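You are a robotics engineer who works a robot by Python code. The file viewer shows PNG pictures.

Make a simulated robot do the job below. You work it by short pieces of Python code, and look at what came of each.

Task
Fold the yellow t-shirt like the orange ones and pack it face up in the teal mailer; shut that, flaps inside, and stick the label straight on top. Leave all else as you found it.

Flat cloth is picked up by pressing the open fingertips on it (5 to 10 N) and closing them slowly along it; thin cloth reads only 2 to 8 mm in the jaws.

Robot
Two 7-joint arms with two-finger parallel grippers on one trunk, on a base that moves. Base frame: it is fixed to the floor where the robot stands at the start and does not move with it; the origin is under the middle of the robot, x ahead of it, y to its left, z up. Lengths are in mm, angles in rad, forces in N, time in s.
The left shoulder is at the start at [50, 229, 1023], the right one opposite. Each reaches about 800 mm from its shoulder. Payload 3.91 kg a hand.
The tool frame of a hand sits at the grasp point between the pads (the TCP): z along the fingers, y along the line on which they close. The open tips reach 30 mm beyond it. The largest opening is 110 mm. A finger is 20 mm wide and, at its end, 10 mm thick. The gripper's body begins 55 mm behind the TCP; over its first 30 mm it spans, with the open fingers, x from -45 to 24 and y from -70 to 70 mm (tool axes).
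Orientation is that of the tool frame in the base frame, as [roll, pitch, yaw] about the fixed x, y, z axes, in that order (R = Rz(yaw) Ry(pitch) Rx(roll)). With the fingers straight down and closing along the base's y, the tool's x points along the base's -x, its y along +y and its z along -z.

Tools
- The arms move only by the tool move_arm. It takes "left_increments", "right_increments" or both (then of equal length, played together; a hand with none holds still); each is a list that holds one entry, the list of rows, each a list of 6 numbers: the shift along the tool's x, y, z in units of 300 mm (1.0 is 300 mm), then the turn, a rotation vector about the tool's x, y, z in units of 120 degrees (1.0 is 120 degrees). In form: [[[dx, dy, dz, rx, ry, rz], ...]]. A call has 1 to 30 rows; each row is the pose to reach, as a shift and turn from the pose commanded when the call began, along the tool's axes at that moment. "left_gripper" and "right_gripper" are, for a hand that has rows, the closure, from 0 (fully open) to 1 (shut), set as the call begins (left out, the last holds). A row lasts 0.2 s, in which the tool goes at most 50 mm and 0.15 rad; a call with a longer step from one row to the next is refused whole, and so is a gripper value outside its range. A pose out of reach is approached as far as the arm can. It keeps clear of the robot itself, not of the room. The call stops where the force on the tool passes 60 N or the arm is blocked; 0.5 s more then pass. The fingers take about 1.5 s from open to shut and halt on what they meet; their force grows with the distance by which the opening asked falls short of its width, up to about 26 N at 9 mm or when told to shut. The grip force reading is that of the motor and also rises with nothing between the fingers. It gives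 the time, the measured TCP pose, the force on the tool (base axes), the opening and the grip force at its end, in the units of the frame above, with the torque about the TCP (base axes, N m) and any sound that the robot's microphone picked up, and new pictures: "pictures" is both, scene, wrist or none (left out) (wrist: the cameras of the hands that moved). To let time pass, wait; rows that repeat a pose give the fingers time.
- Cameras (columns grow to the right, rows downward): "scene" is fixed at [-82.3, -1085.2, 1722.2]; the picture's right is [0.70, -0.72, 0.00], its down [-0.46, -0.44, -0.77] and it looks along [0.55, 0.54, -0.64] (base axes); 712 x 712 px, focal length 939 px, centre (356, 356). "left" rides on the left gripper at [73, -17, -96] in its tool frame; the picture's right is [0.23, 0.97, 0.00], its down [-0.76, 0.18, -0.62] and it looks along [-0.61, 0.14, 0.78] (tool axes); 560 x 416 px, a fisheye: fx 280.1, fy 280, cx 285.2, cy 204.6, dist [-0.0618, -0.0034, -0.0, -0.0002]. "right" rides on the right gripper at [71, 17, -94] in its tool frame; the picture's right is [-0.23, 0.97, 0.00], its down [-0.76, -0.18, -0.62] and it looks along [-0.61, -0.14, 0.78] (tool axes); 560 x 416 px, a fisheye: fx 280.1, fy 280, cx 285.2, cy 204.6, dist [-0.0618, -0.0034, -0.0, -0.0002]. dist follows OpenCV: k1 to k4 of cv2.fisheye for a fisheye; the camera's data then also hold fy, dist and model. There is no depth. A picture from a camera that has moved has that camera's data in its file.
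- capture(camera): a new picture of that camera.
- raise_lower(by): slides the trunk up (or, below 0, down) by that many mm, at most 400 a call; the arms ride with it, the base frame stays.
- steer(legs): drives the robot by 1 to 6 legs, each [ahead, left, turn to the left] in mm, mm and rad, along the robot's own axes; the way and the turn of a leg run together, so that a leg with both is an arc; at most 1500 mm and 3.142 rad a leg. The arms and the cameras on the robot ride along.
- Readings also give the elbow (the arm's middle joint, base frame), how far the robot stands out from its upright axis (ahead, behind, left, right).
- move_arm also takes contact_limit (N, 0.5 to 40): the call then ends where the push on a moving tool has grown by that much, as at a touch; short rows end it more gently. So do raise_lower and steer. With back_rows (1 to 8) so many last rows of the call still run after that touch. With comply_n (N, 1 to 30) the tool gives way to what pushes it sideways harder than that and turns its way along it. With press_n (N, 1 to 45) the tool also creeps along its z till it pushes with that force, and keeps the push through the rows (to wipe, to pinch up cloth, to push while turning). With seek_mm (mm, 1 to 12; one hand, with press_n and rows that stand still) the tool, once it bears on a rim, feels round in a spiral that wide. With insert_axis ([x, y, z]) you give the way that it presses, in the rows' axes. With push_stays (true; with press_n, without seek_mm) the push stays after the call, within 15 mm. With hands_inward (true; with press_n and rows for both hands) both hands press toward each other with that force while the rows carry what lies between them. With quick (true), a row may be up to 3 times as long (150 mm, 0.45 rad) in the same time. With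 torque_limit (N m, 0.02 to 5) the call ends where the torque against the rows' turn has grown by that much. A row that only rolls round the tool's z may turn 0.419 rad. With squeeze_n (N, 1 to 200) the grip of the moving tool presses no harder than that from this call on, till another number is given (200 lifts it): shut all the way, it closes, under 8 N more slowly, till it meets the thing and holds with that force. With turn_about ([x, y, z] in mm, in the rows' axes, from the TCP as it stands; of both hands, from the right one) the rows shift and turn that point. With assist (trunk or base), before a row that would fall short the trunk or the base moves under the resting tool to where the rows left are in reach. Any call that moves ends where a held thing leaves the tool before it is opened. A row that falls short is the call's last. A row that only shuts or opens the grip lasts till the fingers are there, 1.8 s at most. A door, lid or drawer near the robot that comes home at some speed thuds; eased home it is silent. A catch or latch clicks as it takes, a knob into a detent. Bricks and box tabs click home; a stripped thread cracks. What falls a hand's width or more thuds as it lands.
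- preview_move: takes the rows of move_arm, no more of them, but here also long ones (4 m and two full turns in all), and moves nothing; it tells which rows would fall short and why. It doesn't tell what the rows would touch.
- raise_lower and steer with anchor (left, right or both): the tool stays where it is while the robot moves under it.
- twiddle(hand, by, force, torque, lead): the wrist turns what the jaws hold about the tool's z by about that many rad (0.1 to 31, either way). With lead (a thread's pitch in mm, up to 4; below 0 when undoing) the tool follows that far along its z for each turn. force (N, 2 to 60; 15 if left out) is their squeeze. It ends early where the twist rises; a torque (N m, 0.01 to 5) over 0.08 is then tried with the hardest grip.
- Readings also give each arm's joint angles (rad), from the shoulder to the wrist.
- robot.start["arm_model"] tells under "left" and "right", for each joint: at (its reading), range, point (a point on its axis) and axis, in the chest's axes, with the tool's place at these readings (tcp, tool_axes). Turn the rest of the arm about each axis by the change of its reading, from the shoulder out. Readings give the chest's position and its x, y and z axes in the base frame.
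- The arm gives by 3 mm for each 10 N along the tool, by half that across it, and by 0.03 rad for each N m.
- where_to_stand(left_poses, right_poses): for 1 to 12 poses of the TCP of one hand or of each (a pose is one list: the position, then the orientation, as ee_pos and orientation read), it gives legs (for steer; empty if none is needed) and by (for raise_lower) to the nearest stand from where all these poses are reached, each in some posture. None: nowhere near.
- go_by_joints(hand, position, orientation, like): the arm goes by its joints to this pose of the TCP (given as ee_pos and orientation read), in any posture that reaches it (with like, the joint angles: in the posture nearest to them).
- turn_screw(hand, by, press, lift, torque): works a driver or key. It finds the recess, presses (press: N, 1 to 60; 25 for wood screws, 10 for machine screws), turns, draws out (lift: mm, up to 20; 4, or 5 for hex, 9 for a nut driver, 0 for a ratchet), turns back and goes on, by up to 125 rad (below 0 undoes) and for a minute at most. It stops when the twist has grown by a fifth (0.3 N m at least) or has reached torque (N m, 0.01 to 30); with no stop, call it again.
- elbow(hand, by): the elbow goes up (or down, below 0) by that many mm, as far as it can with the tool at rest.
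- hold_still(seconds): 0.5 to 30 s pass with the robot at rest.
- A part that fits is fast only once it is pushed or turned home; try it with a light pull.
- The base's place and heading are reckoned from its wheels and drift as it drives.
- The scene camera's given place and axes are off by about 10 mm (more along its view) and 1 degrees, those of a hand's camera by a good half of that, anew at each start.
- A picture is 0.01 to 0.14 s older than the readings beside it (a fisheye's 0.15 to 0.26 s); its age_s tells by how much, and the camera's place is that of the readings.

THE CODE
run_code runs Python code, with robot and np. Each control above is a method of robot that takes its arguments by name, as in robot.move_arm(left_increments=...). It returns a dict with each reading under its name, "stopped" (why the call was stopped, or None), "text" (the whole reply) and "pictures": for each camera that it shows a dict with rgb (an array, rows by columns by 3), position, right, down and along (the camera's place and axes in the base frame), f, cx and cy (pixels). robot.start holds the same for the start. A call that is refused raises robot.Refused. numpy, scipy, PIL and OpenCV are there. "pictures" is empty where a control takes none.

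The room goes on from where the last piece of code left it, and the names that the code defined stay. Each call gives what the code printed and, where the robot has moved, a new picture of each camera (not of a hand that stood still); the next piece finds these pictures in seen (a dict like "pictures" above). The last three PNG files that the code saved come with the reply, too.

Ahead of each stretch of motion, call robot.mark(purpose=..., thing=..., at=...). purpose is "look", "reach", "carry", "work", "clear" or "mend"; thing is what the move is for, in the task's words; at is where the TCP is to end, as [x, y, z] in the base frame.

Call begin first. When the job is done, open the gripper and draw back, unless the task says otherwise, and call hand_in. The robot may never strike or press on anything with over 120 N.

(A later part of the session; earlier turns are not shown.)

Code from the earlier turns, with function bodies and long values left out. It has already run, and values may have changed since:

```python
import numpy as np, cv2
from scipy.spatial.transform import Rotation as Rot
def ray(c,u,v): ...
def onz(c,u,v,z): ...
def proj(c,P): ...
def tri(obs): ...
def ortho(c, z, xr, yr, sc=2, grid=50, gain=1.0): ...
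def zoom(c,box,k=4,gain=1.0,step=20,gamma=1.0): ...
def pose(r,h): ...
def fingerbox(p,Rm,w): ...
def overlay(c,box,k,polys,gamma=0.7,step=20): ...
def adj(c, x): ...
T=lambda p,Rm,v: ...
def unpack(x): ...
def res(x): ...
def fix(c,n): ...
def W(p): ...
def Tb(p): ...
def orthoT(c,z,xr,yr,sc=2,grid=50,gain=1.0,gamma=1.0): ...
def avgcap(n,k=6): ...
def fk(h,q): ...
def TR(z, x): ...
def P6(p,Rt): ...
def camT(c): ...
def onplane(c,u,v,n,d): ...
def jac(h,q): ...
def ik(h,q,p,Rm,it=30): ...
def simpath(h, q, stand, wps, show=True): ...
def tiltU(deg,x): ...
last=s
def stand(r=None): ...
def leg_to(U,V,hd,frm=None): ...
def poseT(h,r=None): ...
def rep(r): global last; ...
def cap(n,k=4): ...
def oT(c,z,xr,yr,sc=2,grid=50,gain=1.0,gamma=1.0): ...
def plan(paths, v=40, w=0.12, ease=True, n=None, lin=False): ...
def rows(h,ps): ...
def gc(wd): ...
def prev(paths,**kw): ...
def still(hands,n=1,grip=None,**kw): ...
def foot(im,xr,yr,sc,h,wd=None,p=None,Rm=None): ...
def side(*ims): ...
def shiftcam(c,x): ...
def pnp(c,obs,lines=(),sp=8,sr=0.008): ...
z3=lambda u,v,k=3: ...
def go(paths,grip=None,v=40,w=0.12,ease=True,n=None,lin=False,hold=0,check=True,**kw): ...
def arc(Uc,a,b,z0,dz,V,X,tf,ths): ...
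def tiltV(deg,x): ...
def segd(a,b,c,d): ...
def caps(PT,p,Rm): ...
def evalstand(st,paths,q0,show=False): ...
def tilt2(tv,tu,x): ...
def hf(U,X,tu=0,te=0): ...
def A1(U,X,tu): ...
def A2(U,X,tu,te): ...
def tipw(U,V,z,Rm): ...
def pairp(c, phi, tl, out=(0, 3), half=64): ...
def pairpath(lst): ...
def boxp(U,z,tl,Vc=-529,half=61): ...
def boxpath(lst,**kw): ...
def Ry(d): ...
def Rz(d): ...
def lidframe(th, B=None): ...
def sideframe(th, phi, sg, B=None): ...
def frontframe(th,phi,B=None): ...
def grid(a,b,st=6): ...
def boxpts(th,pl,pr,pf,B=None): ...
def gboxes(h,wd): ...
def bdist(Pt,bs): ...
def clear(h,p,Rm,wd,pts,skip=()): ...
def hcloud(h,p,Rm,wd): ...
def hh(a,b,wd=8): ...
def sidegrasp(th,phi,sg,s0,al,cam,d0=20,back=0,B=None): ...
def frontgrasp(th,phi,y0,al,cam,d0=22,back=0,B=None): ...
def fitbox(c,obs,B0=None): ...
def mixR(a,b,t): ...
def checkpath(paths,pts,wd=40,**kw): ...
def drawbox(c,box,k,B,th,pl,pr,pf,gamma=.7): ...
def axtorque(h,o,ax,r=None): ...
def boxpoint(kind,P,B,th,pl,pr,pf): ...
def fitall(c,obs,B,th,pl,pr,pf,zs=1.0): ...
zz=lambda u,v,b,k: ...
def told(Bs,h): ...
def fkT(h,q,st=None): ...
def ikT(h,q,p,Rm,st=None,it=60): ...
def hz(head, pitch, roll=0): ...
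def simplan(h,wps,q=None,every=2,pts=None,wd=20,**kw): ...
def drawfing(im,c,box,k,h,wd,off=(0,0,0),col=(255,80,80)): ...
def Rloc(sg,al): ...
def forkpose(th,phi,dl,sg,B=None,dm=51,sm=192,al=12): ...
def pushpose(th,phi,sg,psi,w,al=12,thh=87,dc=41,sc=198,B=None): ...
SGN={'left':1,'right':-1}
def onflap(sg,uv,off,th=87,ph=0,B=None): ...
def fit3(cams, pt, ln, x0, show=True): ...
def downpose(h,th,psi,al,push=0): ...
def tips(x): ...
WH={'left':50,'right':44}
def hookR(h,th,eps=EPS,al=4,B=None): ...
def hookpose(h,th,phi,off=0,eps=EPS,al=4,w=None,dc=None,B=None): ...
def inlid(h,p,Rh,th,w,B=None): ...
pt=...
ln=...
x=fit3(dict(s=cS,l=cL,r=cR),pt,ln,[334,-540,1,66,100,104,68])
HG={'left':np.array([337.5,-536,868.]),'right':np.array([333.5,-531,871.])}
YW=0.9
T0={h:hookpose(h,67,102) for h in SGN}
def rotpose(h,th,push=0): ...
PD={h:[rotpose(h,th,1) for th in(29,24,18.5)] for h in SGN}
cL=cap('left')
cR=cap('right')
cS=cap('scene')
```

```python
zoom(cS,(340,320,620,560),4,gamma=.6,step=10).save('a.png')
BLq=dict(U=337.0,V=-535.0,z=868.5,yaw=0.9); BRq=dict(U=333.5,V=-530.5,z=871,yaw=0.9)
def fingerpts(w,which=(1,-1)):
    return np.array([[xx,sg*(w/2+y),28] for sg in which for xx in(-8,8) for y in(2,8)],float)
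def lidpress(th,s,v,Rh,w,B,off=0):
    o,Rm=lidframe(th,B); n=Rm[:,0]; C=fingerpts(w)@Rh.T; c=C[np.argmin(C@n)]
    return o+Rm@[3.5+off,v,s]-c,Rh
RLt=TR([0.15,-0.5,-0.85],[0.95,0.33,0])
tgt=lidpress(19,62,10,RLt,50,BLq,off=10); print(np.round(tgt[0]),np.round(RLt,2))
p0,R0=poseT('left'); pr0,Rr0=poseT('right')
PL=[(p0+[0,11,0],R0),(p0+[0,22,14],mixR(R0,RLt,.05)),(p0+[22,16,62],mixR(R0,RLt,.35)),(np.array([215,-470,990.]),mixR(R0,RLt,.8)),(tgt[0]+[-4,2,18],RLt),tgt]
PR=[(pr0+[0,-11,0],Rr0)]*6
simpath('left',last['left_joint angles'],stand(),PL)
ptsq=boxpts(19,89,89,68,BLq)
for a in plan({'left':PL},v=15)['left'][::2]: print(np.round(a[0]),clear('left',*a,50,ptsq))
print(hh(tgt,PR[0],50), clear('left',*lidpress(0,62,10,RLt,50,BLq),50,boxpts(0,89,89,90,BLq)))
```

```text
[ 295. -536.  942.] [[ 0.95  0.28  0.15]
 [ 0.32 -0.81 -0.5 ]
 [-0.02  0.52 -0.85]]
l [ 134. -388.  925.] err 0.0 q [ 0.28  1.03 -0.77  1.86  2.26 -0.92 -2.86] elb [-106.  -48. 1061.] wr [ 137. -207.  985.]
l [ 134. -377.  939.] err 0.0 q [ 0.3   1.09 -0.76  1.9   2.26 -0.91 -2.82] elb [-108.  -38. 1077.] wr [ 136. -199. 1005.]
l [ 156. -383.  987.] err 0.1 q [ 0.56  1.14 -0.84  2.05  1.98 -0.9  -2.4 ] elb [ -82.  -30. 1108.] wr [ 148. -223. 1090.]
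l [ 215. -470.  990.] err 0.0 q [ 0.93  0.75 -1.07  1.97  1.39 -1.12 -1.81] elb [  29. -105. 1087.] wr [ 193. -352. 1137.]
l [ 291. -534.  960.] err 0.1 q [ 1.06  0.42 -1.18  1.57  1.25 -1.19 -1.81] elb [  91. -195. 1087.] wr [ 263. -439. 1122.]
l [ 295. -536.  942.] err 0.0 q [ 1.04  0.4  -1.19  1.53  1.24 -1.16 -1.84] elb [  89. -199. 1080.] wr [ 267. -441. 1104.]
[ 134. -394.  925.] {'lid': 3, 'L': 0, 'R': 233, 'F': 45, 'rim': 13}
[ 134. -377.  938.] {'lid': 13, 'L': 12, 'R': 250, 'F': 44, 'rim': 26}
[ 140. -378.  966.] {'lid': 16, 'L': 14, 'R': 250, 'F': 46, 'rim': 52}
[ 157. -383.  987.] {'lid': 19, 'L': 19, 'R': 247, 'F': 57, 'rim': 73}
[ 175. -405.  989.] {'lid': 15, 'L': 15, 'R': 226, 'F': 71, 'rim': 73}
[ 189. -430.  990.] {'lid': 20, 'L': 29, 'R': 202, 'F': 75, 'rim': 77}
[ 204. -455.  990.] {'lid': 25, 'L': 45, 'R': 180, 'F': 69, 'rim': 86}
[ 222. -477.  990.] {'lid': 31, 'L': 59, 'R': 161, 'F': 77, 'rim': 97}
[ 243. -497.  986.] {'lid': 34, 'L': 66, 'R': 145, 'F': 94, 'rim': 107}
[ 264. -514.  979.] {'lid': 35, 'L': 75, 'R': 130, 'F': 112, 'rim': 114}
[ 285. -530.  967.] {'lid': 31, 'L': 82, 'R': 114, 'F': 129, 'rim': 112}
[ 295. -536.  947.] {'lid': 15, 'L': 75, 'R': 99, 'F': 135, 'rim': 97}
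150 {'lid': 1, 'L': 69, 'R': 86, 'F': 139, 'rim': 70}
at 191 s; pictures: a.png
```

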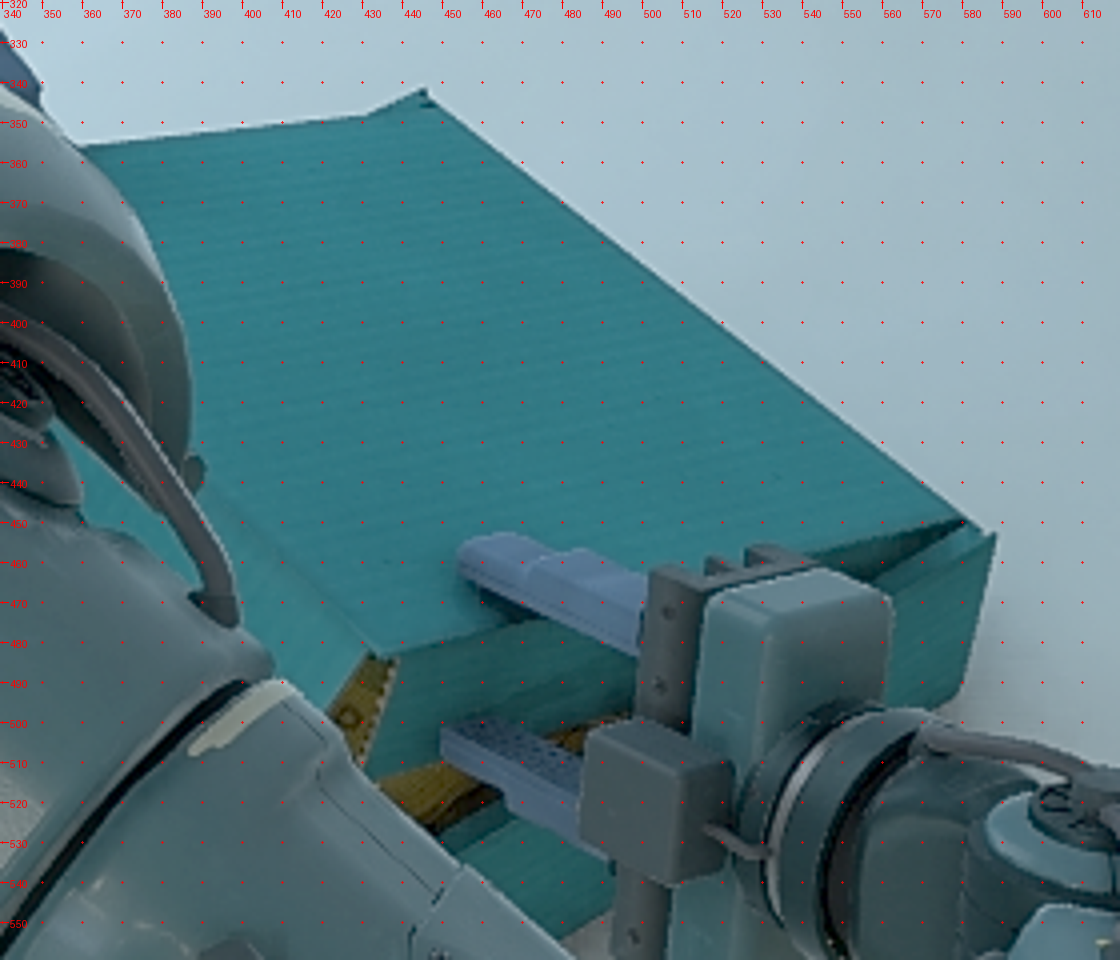

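```python
pt=[('s','box',[1,139,0],(445.5,341.5)),('s','box',[1,-139,0],(588.5,452.5)),('s','box',[1,-139,-72],(579,492.5)),('s','lid',[1.5,-129,263],(435,483.5))]
ln=[('s','lid',[1.5,129,0],[1.5,129,250],[(360,356),(430,348)]),('s','lid',[1.5,-129,0],[1.5,-129,250],[(470,475),(545,458)])]
x=fit3(dict(s=cS),pt,ln,[331,-544,0.9,19,100,100,68])
BLq=dict(U=x[0]+3,V=x[1]+7,z=868.0,yaw=x[2]); BRq=dict(U=x[0]-1,V=x[1]+13,z=871,yaw=x[2]); THq=x[3]
tgt=lidpress(THq,62,5,RLt,50,BLq,off=7)
PL=[(p0+[0,11,0],R0),(p0+[0,22,14],mixR(R0,RLt,.05)),(p0+[22,16,64],mixR(R0,RLt,.35)),(np.array([213,-470,990.]),mixR(R0,RLt,.8)),(tgt[0]+[-5,3,16],RLt),tgt]
robot.mark(purpose='reach',thing="mailer's lid",at=list(W(tgt[0])))
pl=plan({'left':PL},v=24,w=.12)['left']
pl=[(p0+[0,4,0],R0),(p0+[0,9,0],R0)]+[a for a in pl if a[0][1]>p0[1]+10 or a[0][2]>p0[2]+8]
prr=[(pr0+[0,-min(11,v),0],Rr0) for v in [4,9]+[11]*(len(pl)-2)]
print(len(pl))
a=dict(left_increments=[rows('left',pl)],right_increments=[rows('right',prr)])
tx=robot.preview_move(**a)['text']; print(tx)
if tx.startswith('every row'):
    rep(robot.move_arm(**a))
    cL=cap('left'); cR=cap('right'); cS=cap('scene')
```

```text
U,V,yaw,th,pl,pr,pf [ 333.3 -545.2   -0.5   19.2  100.   100.    68. ] offL [3.5 8.  1. ] offR [ 0.  10.   2.5] [ 63. 228. 112.]
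[ 0.9  1.  -0.9  0.6 -0.4 -0.5  0.5  0.4 -0.3 -0.3  0.4 -1. ]
17
every row is in reach
t 195.1 stopped: None stand [-213.23 -535.82    0.01 1222.5 ]
  left p [ 294.3 -543.5  938.9] z [ 0.15 -0.5  -0.85] x [ 0.95  0.32 -0.02] F [0.1 0.  0. ] w 49.8 gf 0.0 elb [  93. -203. 1075.] q [ 1.02  0.38 -1.19  1.54  1.21 -1.16 -1.82]
  right p [ 136.8 -688.2  930.4] z [-0.05  0.95 -0.31] x [ 0.95 -0.05 -0.3 ] F [ 0.4  0.4 -0.4] w 44.3 gf 0.4 elb [  -62. -1041.  1122.] q [ 0.7   1.18 -1.31  1.87 -0.53  0.8   0.03]
  extra {"left joints allow a turn about the tool's z of": [1.222, -5.411], "right joints allow a turn about the tool's z of": [3.665, -3.316]}
at 195 s; pictures: scene, right, left
```

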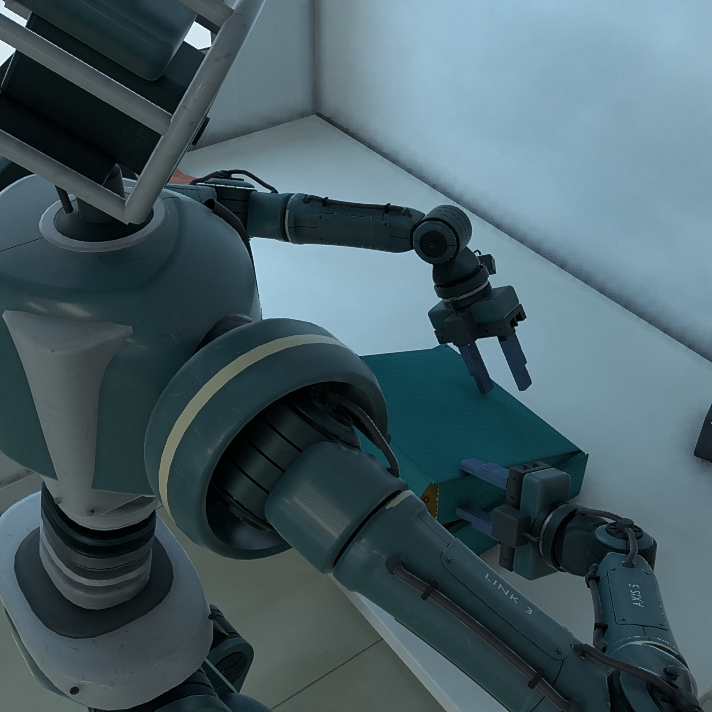

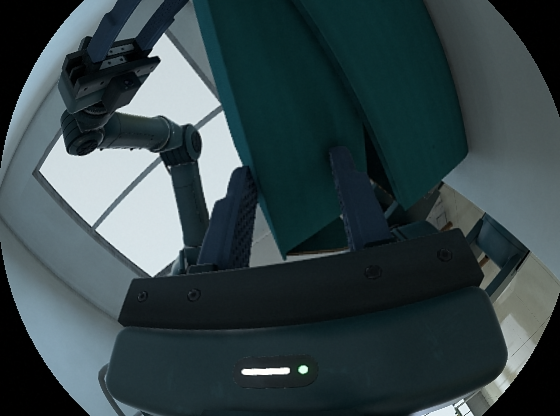

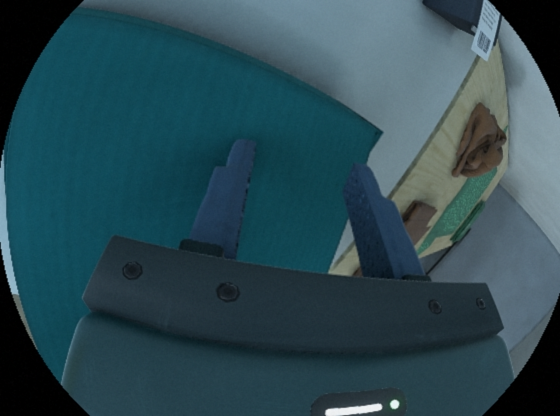

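```python
Lp2=cap('left',8)
p,Rh=poseT('left')
robot.mark(purpose='work',thing="mailer's lid",at=list(W(p+[0,0,-9])))
go({'left':[(p+[-1,0,-13],Rh)]},n=8,ease=False,contact_limit=2.0)
cL=cap('left'); cR=cap('right'); cS=cap('scene')
zoom(cS,(340,320,620,560),4,gamma=.6,step=10).save('a.png')
```

```text
t 196.7 stopped: stopped in row 6 (left hand): the force on the tool changed by as much as was asked; the commanded pose now lies on the row's line, as far along as the tool got stand [-213.23 -535.82    0.01 1222.5 ]
  left p [ 294.4 -543.   934.6] z [ 0.15 -0.5  -0.85] x [ 0.95  0.32 -0.02] F [0.5 0.1 0.6] w 49.8 gf 0.2 elb [  92. -203. 1074.] q [ 1.02  0.38 -1.2   1.53  1.21 -1.15 -1.82]
  right p [ 136.7 -688.3  930.4] z [-0.05  0.95 -0.31] x [ 0.95 -0.05 -0.3 ] F [ 0.   0.  -0.3] w 44.3 gf 0.4 elb [  -62. -1041.  1122.] q [ 0.7   1.18 -1.31  1.87 -0.53  0.8   0.03]
  extra {"left joints allow a turn about the tool's z of": [1.222, -5.411], 'stopped in row 6 (left hand)': "the force on the tool changed by as much as was asked; the commanded pose now lies on the row's line, as far along as the tool got"}
at 197 s; pictures: scene, left, a.png
```

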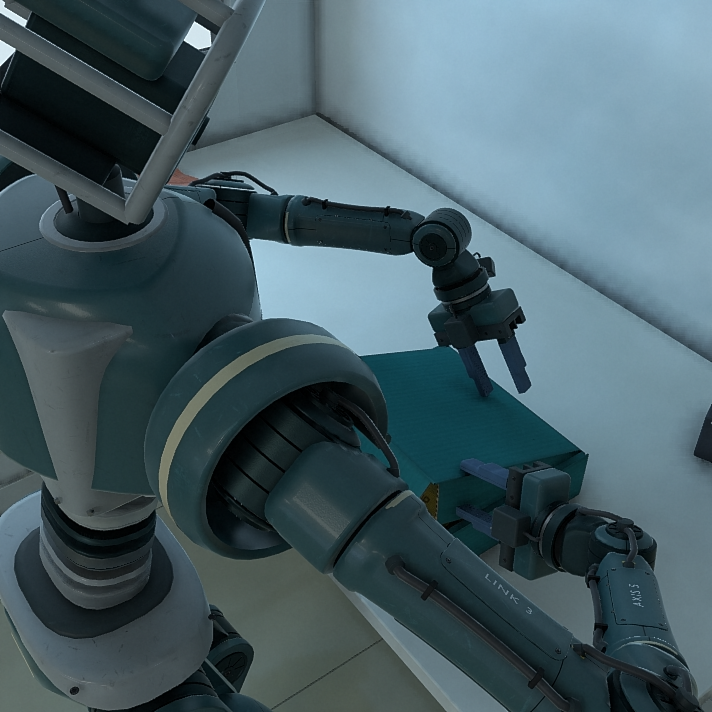

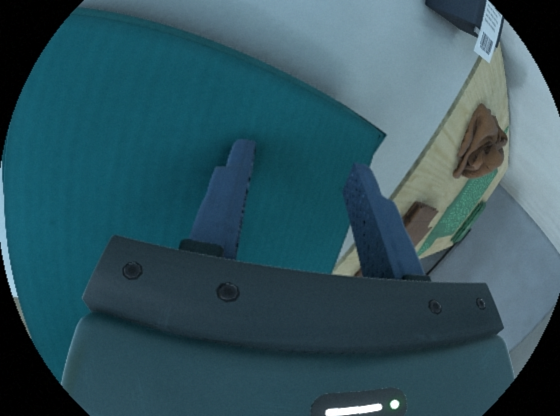

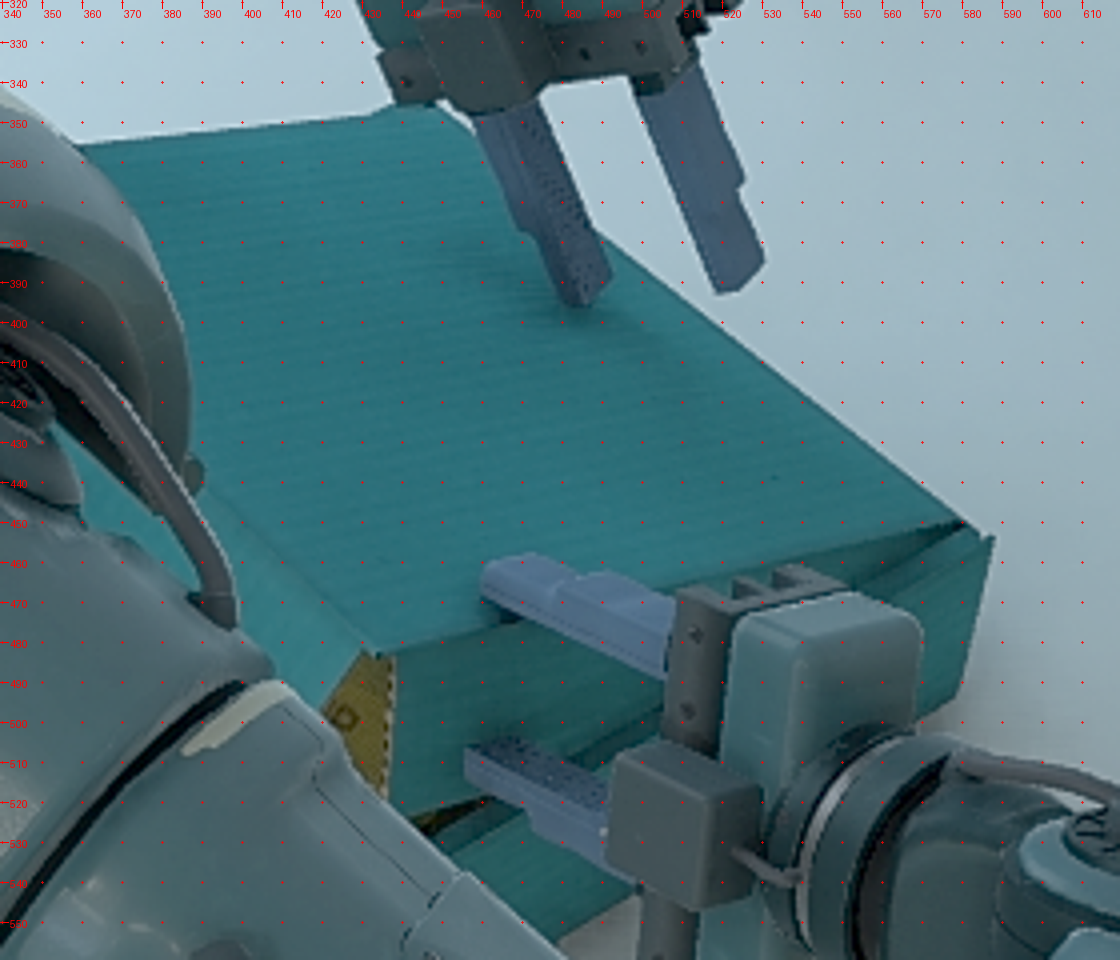

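```python
pr0,Rr0=poseT('right'); pl0,Rl0=poseT('left')
def Rfront(psi,pit):
    a,b=np.radians([psi,pit]); return TR([np.sin(a)*np.cos(b),np.cos(a)*np.cos(b),-np.sin(b)],[np.cos(a),-np.sin(a),0])
RF=Rfront(52,35); up=np.sign(RF[2,1]); print(np.round(RF,2),np.round(Rr0,2))
def frontpush(th,phi,d,y0,B,off=0,Rh=RF,w=44):
    o,Rm=frontframe(th,phi,B); n=Rm[:,0]; c=Rh@[8,up*(w/2+8),28]
    C=fingerpts(w,(up,))@Rh.T
    return o+Rm@[3.5+off+c@n-(C@n).min(),y0,d]-c,Rh
pre=frontpush(17.5,68,49,-22,BRq,off=12); print(np.round(pre[0]))
PR=[(pr0+[-2,-24,2],Rr0),(pr0+[-45,-38,-4],mixR(Rr0,RF,.3)),(np.array([28,-690,912.]),mixR(Rr0,RF,.7)),(pre[0]+[-14,-45,0],RF),pre]
PF=[frontpush(17.5,ph,51,-22,BRq) for ph in(70,87,104)]+[frontpush(12,104,37,-22,BRq)]
simpath('right',last['right_joint angles'],stand(),PR+PF)
ptsq=boxpts(18,89,89,68,BRq)
for a in plan({'right':PR},v=15)['right'][::2]: print(np.round(a[0]),clear('right',*a,44,ptsq),round(hcloud('right',*a,44)[:,2].min()))
for a,(th,ph) in zip(PF,((17.5,70),(17.5,87),(17.5,104),(12,104))):
    so=a[0]+a[1]@[10,-up*22,30]
    print(np.round(a[0]),clear('right',*a,44,boxpts(th,89,89,ph,BRq)),'lower tip vs front wall',round(BRq['U']-267-so[0],1),round(hcloud('right',*a,44)[:,2].min()))
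prev({'right':PR+PF})
```

```text
[[ 0.62 -0.45  0.65]
 [-0.79 -0.35  0.5 ]
 [ 0.   -0.82 -0.57]] [[ 0.95 -0.3  -0.05]
 [-0.05 -0.31  0.95]
 [-0.3  -0.9  -0.31]]
[   2. -570.  914.]
r [ 135. -712.  932.] err 0.0 q [ 0.69  1.22 -1.29  1.83 -0.5   0.87 -0.  ] elb [  -74. -1048.  1130.] wr [ 144. -893.  992.]
r [  92. -726.  926.] err 0.1 q [ 0.54  1.44 -1.31  2.12 -0.43  0.47 -0.13] elb [ -123. -1069.  1174.] wr [  56. -895. 1006.]
r [  28. -690.  912.] err 0.0 q [-0.55  1.34 -0.52  2.47 -0.18 -0.21 -0.66] elb [ -185. -1064.  1145.] wr [ -62. -824. 1012.]
r [ -12. -615.  914.] err 30.6 q [-0.63  0.78 -0.79  2.51 -0.49 -0.76 -0.98] elb [-282. -974. 1028.] wr [-136. -713. 1003.]
r [   2. -570.  914.] err 1.1 q [-0.5   0.56 -0.9   2.51 -0.45 -0.88 -1.13] elb [-279. -918.  980.] wr [-121. -666. 1022.]
r [  11. -570.  903.] err 0.0 q [-0.47  0.56 -0.88  2.48 -0.42 -0.86 -1.12] elb [-271. -918.  976.] wr [-112. -666. 1012.]
r [  25. -570.  895.] err 0.0 q [-0.43  0.56 -0.87  2.44 -0.37 -0.85 -1.12] elb [-260. -918.  971.] wr [ -98. -666. 1004.]
r [  39. -570.  891.] err 0.0 q [-0.38  0.56 -0.85  2.41 -0.32 -0.85 -1.13] elb [-246. -917.  966.] wr [ -84. -666.  999.]
r [  37. -570.  880.] err 0.0 q [-0.39  0.56 -0.85  2.38 -0.34 -0.81 -1.11] elb [-250. -917.  967.] wr [ -86. -666.  989.]
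[ 137. -693.  931.] {'lid': 9, 'L': 253, 'R': 9, 'F': 51, 'rim': 20} 878
[ 132. -716.  932.] {'lid': 22, 'L': 275, 'R': 22, 'F': 54, 'rim': 35} 880
[ 104. -725.  928.] {'lid': 26, 'L': 283, 'R': 26, 'F': 42, 'rim': 42} 882
[  75. -723.  923.] {'lid': 26, 'L': 281, 'R': 24, 'F': 31, 'rim': 38} 879
[  50. -709.  916.] {'lid': 29, 'L': 269, 'R': 23, 'F': 16, 'rim': 30} 872
[  28. -690.  912.] {'lid': 35, 'L': 254, 'R': 29, 'F': 5, 'rim': 30} 868
[   9. -667.  913.] {'lid': 47, 'L': 236, 'R': 48, 'F': 7, 'rim': 45} 869
[  -6. -641.  914.] {'lid': 58, 'L': 217, 'R': 70, 'F': 18, 'rim': 59} 870
[ -12. -612.  914.] {'lid': 62, 'L': 193, 'R': 91, 'F': 22, 'rim': 62} 871
[  -5. -583.  914.] {'lid': 56, 'L': 164, 'R': 100, 'F': 16, 'rim': 58} 871
[   2. -570.  914.] {'lid': 50, 'L': 149, 'R': 88, 'F': 12, 'rim': 51} 871
[  11. -570.  903.] {'lid': 47, 'L': 145, 'R': 78, 'F': 2, 'rim': 40} lower tip vs front wall 38.5 860
[  25. -570.  895.] {'lid': 42, 'L': 141, 'R': 66, 'F': 1, 'rim': 26} lower tip vs front wall 25.2 851
[  39. -570.  891.] {'lid': 36, 'L': 138, 'R': 55, 'F': 2, 'rim': 14} lower tip vs front wall 10.6 847
[  37. -570.  880.] {'lid': 23, 'L': 137, 'R': 52, 'F': 1, 'rim': 10} lower tip vs front wall 12.6 836
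rows 13
right hand would fall short: row 8, 9, 10, 11, 12, 13 (row 8: joint 4 at its end (1 is at the shoulder); short by 21.0 mm and 0.07 rad; no clear posture reaches the last pose from here; it does with the base 0.0 mm ahead and 100.0 to the left; it does with the tool turned by [-0.122, 0.227, 0.0] rad about the base axes; with assist the robot looks for a place from which the rows are in reach)
at 197 s; pictures: scene
```

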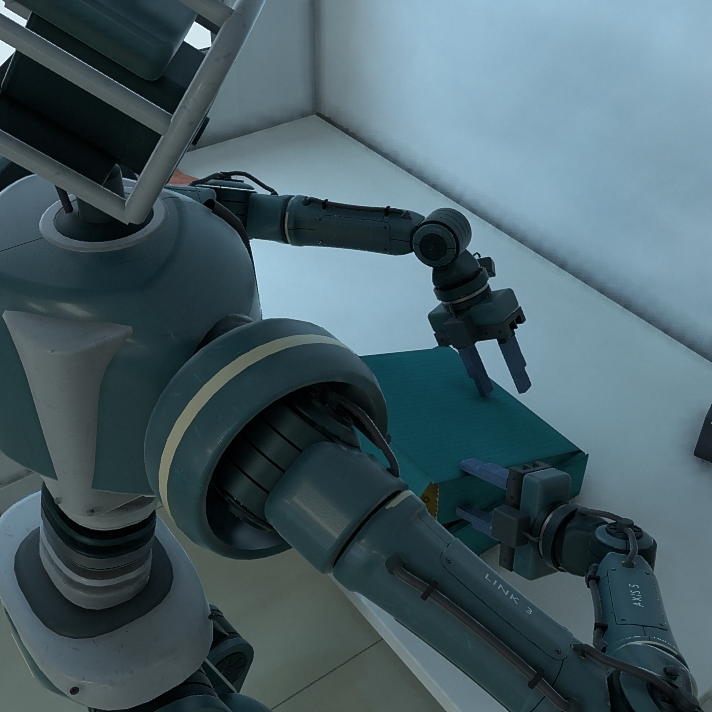

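```python
def frontpush(th,phi,d,y0,B,off=0,Rh=None,w=0):
    o,Rm=frontframe(th,phi,B); n=Rm[:,0]; c=Rh@[8,up*(w/2+8),28]
    C=fingerpts(w)@Rh.T
    return o+Rm@[3.5+off+c@n-(C@n).min(),y0,d]-c,Rh
for psi,pit in((36,14),(42,12),(36,20)):
    RF=Rfront(psi,pit); y0=-22
    pre=frontpush(17.5,68,46,y0,BRq,off=12,Rh=RF)
    PR=[(pr0+[-2,-24,2],Rr0),(pr0+[-50,-40,-2],mixR(Rr0,RF,.25)),(np.array([22,-700,920.]),mixR(Rr0,RF,.6)),(pre[0]+[-14,-55,2],RF),pre]
    PF=[frontpush(17.5,ph,47,y0,BRq,Rh=RF) for ph in(70,87,104)]+[frontpush(12,104,30,y0,BRq,Rh=RF)]
    print('==',psi,pit); simpath('right',last['right_joint angles'],stand(),PR+PF)
    checkpath({'right':PR},ptsq,wd=20)
    for a,(th,ph) in zip(PF,((17.5,70),(17.5,87),(17.5,104),(12,104))): print(np.round(a[0]),clear('right',*a,0,boxpts(th,89,89,ph,BRq)),clear('right',*a,0,boxpts(th,89,89,ph,BRq),skip=('F','rim')))
    prev({'right':PR+PF})
```

```text
== 36 14
r [ 135. -712.  932.] err 0.0 q [ 0.69  1.22 -1.29  1.83 -0.5   0.87 -0.  ] elb [  -74. -1048.  1130.] wr [ 144. -893.  992.]
r [  87. -728.  928.] err 0.0 q [ 0.49  1.41 -1.27  2.03 -0.3   0.65 -0.32] elb [ -120. -1067.  1164.] wr [  65. -907.  988.]
r [  22. -700.  920.] err 0.0 q [ 0.08  1.47 -1.18  2.27  0.42  0.37 -1.3 ] elb [ -147. -1071.  1174.] wr [ -42. -870.  976.]
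r [  -3. -626.  930.] err 0.0 q [-0.6   1.05 -0.68  2.43  1.61  0.17 -2.93] elb [ -240. -1027.  1077.] wr [-111. -775.  976.]
r [  11. -571.  928.] err 0.0 q [ 0.8   0.89 -2.16  2.39  1.99  0.9  -3.  ] elb [ -18. -994. 1069.] wr [ -97. -720.  974.]
r [  21. -571.  918.] err 0.0 q [ 0.73  0.91 -2.06  2.35  1.98  0.83 -2.99] elb [ -30. -997. 1064.] wr [ -87. -720.  964.]
r [  36. -571.  907.] err 0.0 q [ 0.7   0.92 -1.99  2.3   1.97  0.76 -2.95] elb [ -34. -998. 1061.] wr [ -73. -720.  953.]
r [  52. -571.  902.] err 0.0 q [ 0.71  0.91 -1.95  2.26  1.98  0.72 -2.92] elb [ -31. -997. 1062.] wr [ -56. -720.  948.]
r [  50. -571.  894.] err 0.0 q [ 0.69  0.91 -1.95  2.23  1.95  0.72 -2.9 ] elb [ -34. -995. 1058.] wr [ -59. -720.  940.]
right {'lid': 1, 'L': 152, 'R': 1, 'F': 6, 'rim': 30}
[  21. -571.  918.] {'lid': 45, 'L': 151, 'R': 53, 'F': 1, 'rim': 38} {'lid': 45, 'L': 151, 'R': 53, 'F': 36, 'rim': 53}
[  36. -571.  907.] {'lid': 43, 'L': 146, 'R': 45, 'F': 2, 'rim': 21} {'lid': 43, 'L': 146, 'R': 45, 'F': 39, 'rim': 40}
[  52. -571.  902.] {'lid': 36, 'L': 142, 'R': 36, 'F': 1, 'rim': 14} {'lid': 36, 'L': 142, 'R': 36, 'F': 34, 'rim': 29}
[  50. -571.  894.] {'lid': 22, 'L': 141, 'R': 33, 'F': 1, 'rim': 7} {'lid': 22, 'L': 141, 'R': 33, 'F': 33, 'rim': 27}
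rows 12
right hand would fall short: row 9, 10 (row 9: the arm would meet the robot's body; short by 29.0 mm and 0.0 rad; another posture of the arm reaches the last pose; with assist the robot looks for a place from which the rows are in reach)
== 42 12
r [ 135. -712.  932.] err 0.0 q [ 0.69  1.22 -1.29  1.83 -0.5   0.87 -0.  ] elb [  -74. -1048.  1130.] wr [ 144. -893.  992.]
r [  87. -728.  928.] err 0.1 q [ 0.46  1.41 -1.26  2.04 -0.26  0.63 -0.36] elb [ -122. -1067.  1165.] wr [  60. -907.  987.]
r [  22. -700.  920.] err 0.0 q [-0.01  1.46 -1.14  2.28  0.63  0.38 -1.52] elb [ -150. -1070.  1171.] wr [ -54. -866.  973.]
r [  -5. -623.  929.] err 0.0 q [-0.45  1.07 -0.94  2.41  1.57  0.41 -2.92] elb [ -219. -1029.  1071.] wr [-129. -761.  969.]
r [   9. -568.  927.] err 0.0 q [ 0.76  0.81 -2.2   2.37  1.96  1.09 -3.  ] elb [ -11. -975. 1051.] wr [-115. -706.  967.]
r [  19. -568.  917.] err 0.0 q [ 0.7   0.83 -2.11  2.33  1.95  1.01 -2.98] elb [ -23. -981. 1047.] wr [-105. -706.  957.]
r [  34. -568.  906.] err 0.0 q [ 0.69  0.84 -2.05  2.28  1.95  0.95 -2.95] elb [ -27. -982. 1046.] wr [ -90. -706.  946.]
r [  50. -568.  901.] err 0.0 q [ 0.7   0.84 -2.02  2.24  1.96  0.91 -2.91] elb [ -23. -982. 1049.] wr [ -74. -706.  941.]
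r [  48. -568.  893.] err 0.0 q [ 0.68  0.83 -2.02  2.22  1.94  0.91 -2.9 ] elb [ -26. -981. 1045.] wr [ -76. -706.  933.]
right {'lid': 1, 'L': 151, 'R': 1, 'F': 6, 'rim': 30}
[  19. -568.  917.] {'lid': 45, 'L': 149, 'R': 65, 'F': 2, 'rim': 38} {'lid': 45, 'L': 149, 'R': 65, 'F': 44, 'rim': 58}
[  34. -568.  906.] {'lid': 45, 'L': 144, 'R': 56, 'F': 3, 'rim': 21} {'lid': 45, 'L': 144, 'R': 56, 'F': 46, 'rim': 45}
[  50. -568.  901.] {'lid': 40, 'L': 140, 'R': 45, 'F': 1, 'rim': 14} {'lid': 40, 'L': 140, 'R': 45, 'F': 42, 'rim': 32}
[  48. -568.  893.] {'lid': 24, 'L': 140, 'R': 42, 'F': 1, 'rim': 6} {'lid': 24, 'L': 140, 'R': 42, 'F': 41, 'rim': 32}
rows 12
right hand would fall short: row 8, 9, 10, 11, 12 (row 8: the arm would meet the robot's body; short by 6.0 mm and 0.017 rad; no clear posture reaches the last pose from here; it does with the base 0.0 mm ahead and 100.0 to the left; it does with the tool turned by [-0.157, 0.209, 0.0] rad about the base axes; with assist the robot looks for a place from which the rows are in reach)
== 36 20
r [ 135. -712.  932.] err 0.0 q [ 0.69  1.22 -1.29  1.83 -0.5   0.87 -0.  ] elb [  -74. -1048.  1130.] wr [ 144. -893.  992.]
r [  87. -728.  928.] err 0.0 q [ 0.51  1.41 -1.28  2.04 -0.34  0.64 -0.27] elb [ -120. -1067.  1166.] wr [  66. -906.  993.]
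r [  22. -700.  920.] err 0.0 q [ 0.11  1.49 -1.2   2.31  0.38  0.29 -1.24] elb [ -146. -1072.  1180.] wr [ -40. -867.  987.]
r [  -2. -625.  933.] err 0.0 q [ 0.78  1.17 -2.16  2.5   1.95  0.73 -3.  ] elb [  -71. -1043.  1118.] wr [-107. -770.  998.]
r [  12. -570.  931.] err 0.1 q [ 1.07  0.76 -2.4   2.46  2.19  1.08 -3.  ] elb [  40. -965. 1096.] wr [ -93. -715.  996.]
r [  22. -571.  921.] err 0.0 q [ 1.03  0.79 -2.34  2.42  2.19  1.01 -3.  ] elb [  30. -972. 1093.] wr [ -83. -715.  986.]
r [  37. -571.  910.] err 0.0 q [ 0.99  0.82 -2.26  2.36  2.19  0.92 -2.98] elb [  21. -979. 1089.] wr [ -68. -715.  975.]
r [  52. -571.  905.] err 0.0 q [ 0.98  0.83 -2.21  2.33  2.21  0.86 -2.97] elb [  18. -981. 1091.] wr [ -53. -715.  970.]
r [  50. -571.  897.] err 0.0 q [ 0.95  0.83 -2.2   2.3   2.18  0.86 -2.96] elb [  14. -981. 1085.] wr [ -55. -715.  962.]
right {'lid': 1, 'L': 150, 'R': 1, 'F': 8, 'rim': 30}
[  22. -571.  921.] {'lid': 45, 'L': 150, 'R': 50, 'F': 1, 'rim': 38} {'lid': 45, 'L': 150, 'R': 50, 'F': 38, 'rim': 62}
[  37. -571.  910.] {'lid': 37, 'L': 145, 'R': 41, 'F': 1, 'rim': 21} {'lid': 37, 'L': 145, 'R': 41, 'F': 39, 'rim': 48}
[  52. -571.  905.] {'lid': 30, 'L': 142, 'R': 33, 'F': 1, 'rim': 15} {'lid': 30, 'L': 142, 'R': 33, 'F': 32, 'rim': 37}
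[  50. -571.  897.] {'lid': 21, 'L': 141, 'R': 30, 'F': 1, 'rim': 7} {'lid': 21, 'L': 141, 'R': 30, 'F': 30, 'rim': 34}
rows 12
right hand would fall short: row 9, 10 (row 9: the arm would meet the robot's body; short by 24.0 mm and 0.0 rad; another posture of the arm reaches the last pose; with assist the robot looks for a place from which the rows are in reach)
at 197 s; pictures: scene
```

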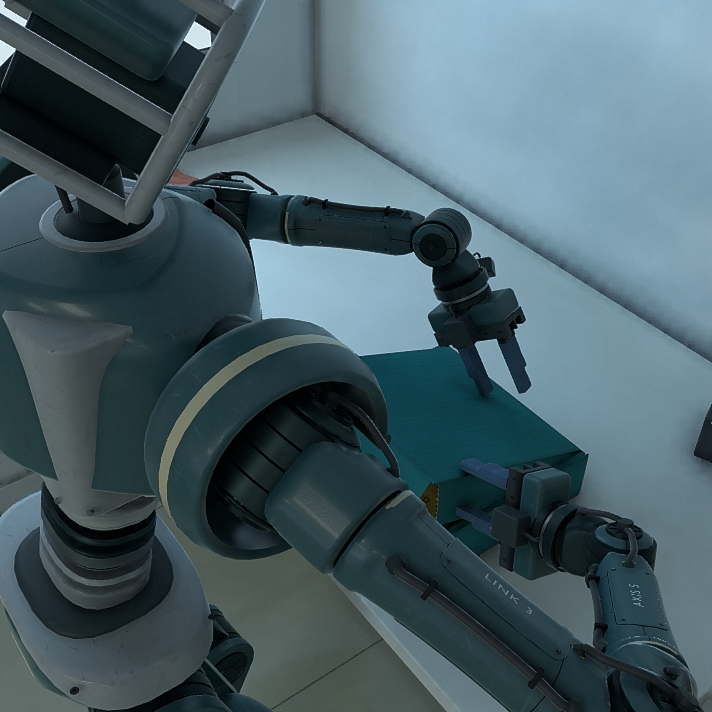

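```python
def frontpush(th,phi,d,y0,B,off=0,Rh=None,w=44):
    o,Rm=frontframe(th,phi,B); n=Rm[:,0]; c=Rh@[8,up*(w/2+8),28]
    C=fingerpts(w,(up,))@Rh.T
    return o+Rm@[3.5+off+c@n-(C@n).min(),y0,d]-c,Rh
for psi,pit,roll,y0 in((16,16,32,-80),(22,16,30,-75)):
    RF=Rfront(psi,pit); RF=max((RF@Rot.from_euler('z',s_*roll,degrees=True).as_matrix() for s_ in(1,-1)),key=lambda R_:-R_[2,0])
    pre=frontpush(17.5,68,49,y0,BRq,off=12,Rh=RF)
    PR=[(pr0+[-2,-24,2],Rr0),(pr0+[-55,-36,-8],mixR(Rr0,RF,.4)),(np.array([18,-700,910.]),mixR(Rr0,RF,.85)),(pre[0]+[-8,-22,0],RF),pre]
    PF=[frontpush(17.5,ph,51,y0,BRq,Rh=RF) for ph in(70,87,104)]+[frontpush(12,104,36,y0,BRq,Rh=RF)]
    print('==',psi,pit,np.round(RF,2).tolist()); simpath('right',last['right_joint angles'],stand(),PR+PF)
    print([min(clear('right',*a,44,ptsq).values()) for a in plan({'right':PR},v=15)['right']])
    for a,(th,ph) in zip(PF,((17.5,70),(17.5,87),(17.5,104),(12,104))):
        so=a[0]+a[1]@[10,-up*22,30]
        print(np.round(a[0]),clear('right',*a,44,boxpts(th,89,89,ph,BRq)),clear('right',*a,44,boxpts(th,89,89,ph,BRq),skip=('F','rim')),'lower tip',round(BRq['U']-267-so[0],1),round(hcloud('right',*a,44)[:,2].min()))
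    prev({'right':PR+PF},v=15)
```

```text
== 16 16 [[0.77, -0.57, 0.26], [-0.37, -0.08, 0.92], [-0.51, -0.82, -0.28]]
r [ 135. -712.  932.] err 0.0 q [ 0.69  1.22 -1.29  1.83 -0.5   0.87 -0.  ] elb [  -74. -1048.  1130.] wr [ 144. -893.  992.]
r [  82. -724.  922.] err 0.0 q [ 0.5   1.38 -1.3   2.   -0.3   0.7  -0.18] elb [ -115. -1064.  1156.] wr [  67. -906.  977.]
r [  18. -700.  910.] err 0.0 q [ 0.23  1.43 -1.3   2.19  0.08  0.46 -0.59] elb [ -139. -1069.  1164.] wr [ -24. -878.  962.]
r [  -1. -657.  909.] err 0.0 q [ 0.09  1.34 -1.24  2.28  0.26  0.28 -0.8 ] elb [ -143. -1061.  1133.] wr [ -51. -833.  962.]
r [   7. -635.  909.] err 0.0 q [ 0.14  1.26 -1.26  2.28  0.24  0.19 -0.77] elb [ -136. -1054.  1112.] wr [ -43. -811.  962.]
r [  17. -635.  899.] err 0.0 q [ 0.19  1.23 -1.3   2.23  0.21  0.21 -0.74] elb [ -129. -1050.  1105.] wr [ -34. -811.  951.]
r [  30. -635.  891.] err 0.0 q [ 0.26  1.21 -1.34  2.19  0.19  0.23 -0.69] elb [ -120. -1047.  1100.] wr [ -21. -811.  943.]
r [  44. -635.  886.] err 0.0 q [ 0.33  1.19 -1.38  2.15  0.17  0.24 -0.64] elb [ -111. -1044.  1097.] wr [  -6. -811.  939.]
r [  42. -635.  877.] err 0.0 q [ 0.31  1.17 -1.38  2.12  0.17  0.25 -0.66] elb [ -112. -1042.  1091.] wr [  -8. -811.  929.]
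[9, 12, 23, 25, 26, 27, 29, 30, 28, 25, 21, 15, 15, 18, 16, 14, 12]
[  17. -635.  899.] {'lid': 38, 'L': 208, 'R': 42, 'F': 2, 'rim': 40} {'lid': 38, 'L': 208, 'R': 42, 'F': 42, 'rim': 61} lower tip 45.3 840
[  30. -635.  891.] {'lid': 31, 'L': 205, 'R': 34, 'F': 1, 'rim': 26} {'lid': 31, 'L': 205, 'R': 34, 'F': 36, 'rim': 48} lower tip 32.5 832
[  44. -635.  886.] {'lid': 26, 'L': 202, 'R': 23, 'F': 2, 'rim': 21} {'lid': 26, 'L': 202, 'R': 23, 'F': 31, 'rim': 37} lower tip 17.9 828
[  42. -635.  877.] {'lid': 20, 'L': 202, 'R': 20, 'F': 1, 'rim': 11} {'lid': 20, 'L': 202, 'R': 20, 'F': 34, 'rim': 34} lower tip 20.0 818
rows 21
every row is in reach
== 22 16 [[0.75, -0.55, 0.36], [-0.45, -0.03, 0.89], [-0.48, -0.83, -0.28]]
r [ 135. -712.  932.] err 0.0 q [ 0.69  1.22 -1.29  1.83 -0.5   0.87 -0.  ] elb [  -74. -1048.  1130.] wr [ 144. -893.  992.]
r [  82. -724.  922.] err 0.0 q [ 0.47  1.39 -1.29  2.02 -0.25  0.66 -0.23] elb [ -119. -1065.  1158.] wr [  59. -905.  977.]
r [  18. -700.  910.] err 0.0 q [ 0.12  1.44 -1.24  2.22  0.3   0.42 -0.84] elb [ -144. -1069.  1165.] wr [ -39. -873.  962.]
r [  -3. -649.  909.] err 0.1 q [-0.13  1.29 -1.07  2.32  0.63  0.22 -1.25] elb [ -162. -1057.  1119.] wr [ -71. -819.  961.]
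r [   5. -627.  909.] err 0.0 q [-0.13  1.2  -1.03  2.32  0.64  0.12 -1.28] elb [ -164. -1047.  1093.] wr [ -63. -796.  961.]
r [  15. -627.  898.] err 0.0 q [-0.04  1.18 -1.11  2.27  0.63  0.14 -1.24] elb [ -154. -1044.  1088.] wr [ -54. -796.  951.]
r [  28. -627.  890.] err 0.0 q [ 0.06  1.16 -1.18  2.22  0.61  0.15 -1.18] elb [ -142. -1042.  1084.] wr [ -41. -797.  942.]
r [  42. -627.  886.] err 0.0 q [ 0.15  1.15 -1.24  2.18  0.59  0.16 -1.13] elb [ -130. -1039.  1082.] wr [ -26. -797.  938.]
r [  40. -627.  876.] err 0.0 q [ 0.15  1.14 -1.25  2.15  0.58  0.18 -1.13] elb [ -130. -1037.  1077.] wr [ -28. -797.  928.]
[9, 12, 22, 25, 26, 27, 29, 30, 29, 27, 24, 18, 13, 15, 18, 16, 13, 11]
[  15. -627.  898.] {'lid': 41, 'L': 202, 'R': 46, 'F': 1, 'rim': 39} {'lid': 41, 'L': 202, 'R': 46, 'F': 43, 'rim': 65} lower tip 44.2 842
[  28. -627.  890.] {'lid': 31, 'L': 199, 'R': 35, 'F': 1, 'rim': 26} {'lid': 31, 'L': 199, 'R': 35, 'F': 36, 'rim': 50} lower tip 31.2 833
[  42. -627.  886.] {'lid': 24, 'L': 196, 'R': 27, 'F': 2, 'rim': 19} {'lid': 24, 'L': 196, 'R': 27, 'F': 29, 'rim': 37} lower tip 16.7 829
[  40. -627.  876.] {'lid': 21, 'L': 196, 'R': 27, 'F': 1, 'rim': 11} {'lid': 21, 'L': 196, 'R': 27, 'F': 31, 'rim': 34} lower tip 18.7 819
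rows 22
every row is in reach
at 197 s; pictures: scene
```

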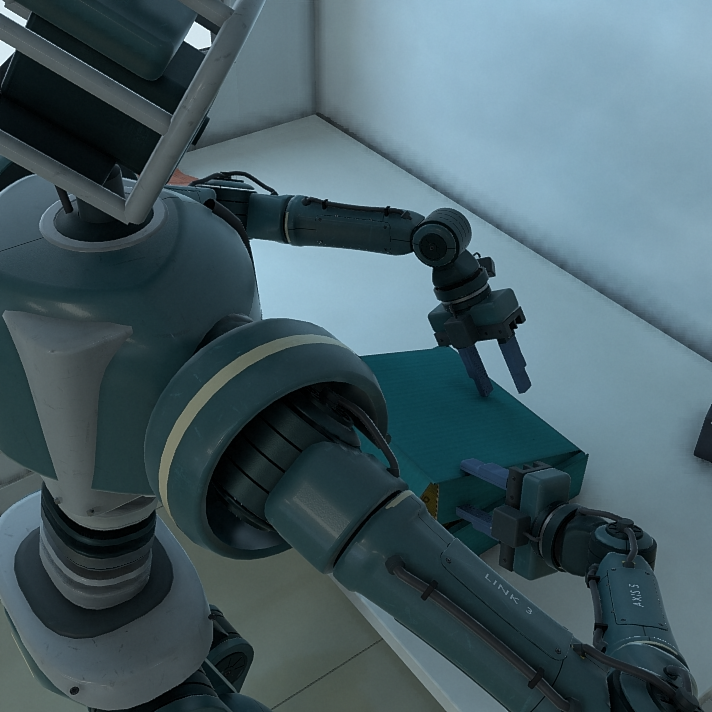

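```python
y0=-78; RF=Rfront(19,17); RF=max((RF@Rot.from_euler('z',s_*28,degrees=True).as_matrix() for s_ in(1,-1)),key=lambda R_:-R_[2,0])
pre=frontpush(17.5,68,49,y0,BRq,off=12,Rh=RF)
PR=[(pr0+[-2,-24,2],Rr0),(pr0+[-55,-36,-8],mixR(Rr0,RF,.4)),(np.array([16,-700,910.]),mixR(Rr0,RF,.85)),(pre[0]+[-8,-22,0],RF),pre]
PLf=[(pl0+[-.3*k,0,-z_],Rl0) for k,z_ in enumerate((1.5,2.5,3,3,3))]
robot.mark(purpose='reach',thing="mailer's front flap",at=list(W(pre[0])))
go({'left':PLf,'right':PR},v=22)
cL=cap('left'); cR=cap('right'); cS=cap('scene')
drawbox(cR,(0,0,560,300),3,BRq,17.5,89,89,68,gamma=.5).save('a.png')
```

```text
t 199.5 stopped: None stand [-213.23 -535.82    0.01 1222.5 ]
  left p [ 293.6 -543.   933.7] z [ 0.15 -0.5  -0.85] x [ 0.95  0.32 -0.02] F [2.  0.2 3.6] w 49.4 gf 0.1 elb [  92. -202. 1073.] q [ 1.01  0.39 -1.2   1.54  1.2  -1.14 -1.82]
  right p [   7.4 -631.9  909.1] z [ 0.31  0.9  -0.29] x [ 0.79 -0.42 -0.45] F [ 0.2 -0.1 -0.8] w 44.3 gf 0.2 elb [ -143. -1052.  1109.] q [ 0.02  1.25 -1.17  2.32  0.52  0.14 -1.15]
  extra {"left joints allow a turn about the tool's z of": [1.222, -5.411], "right joints allow a turn about the tool's z of": [2.269, -3.142]}
at 200 s; pictures: scene, right, a.png
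```

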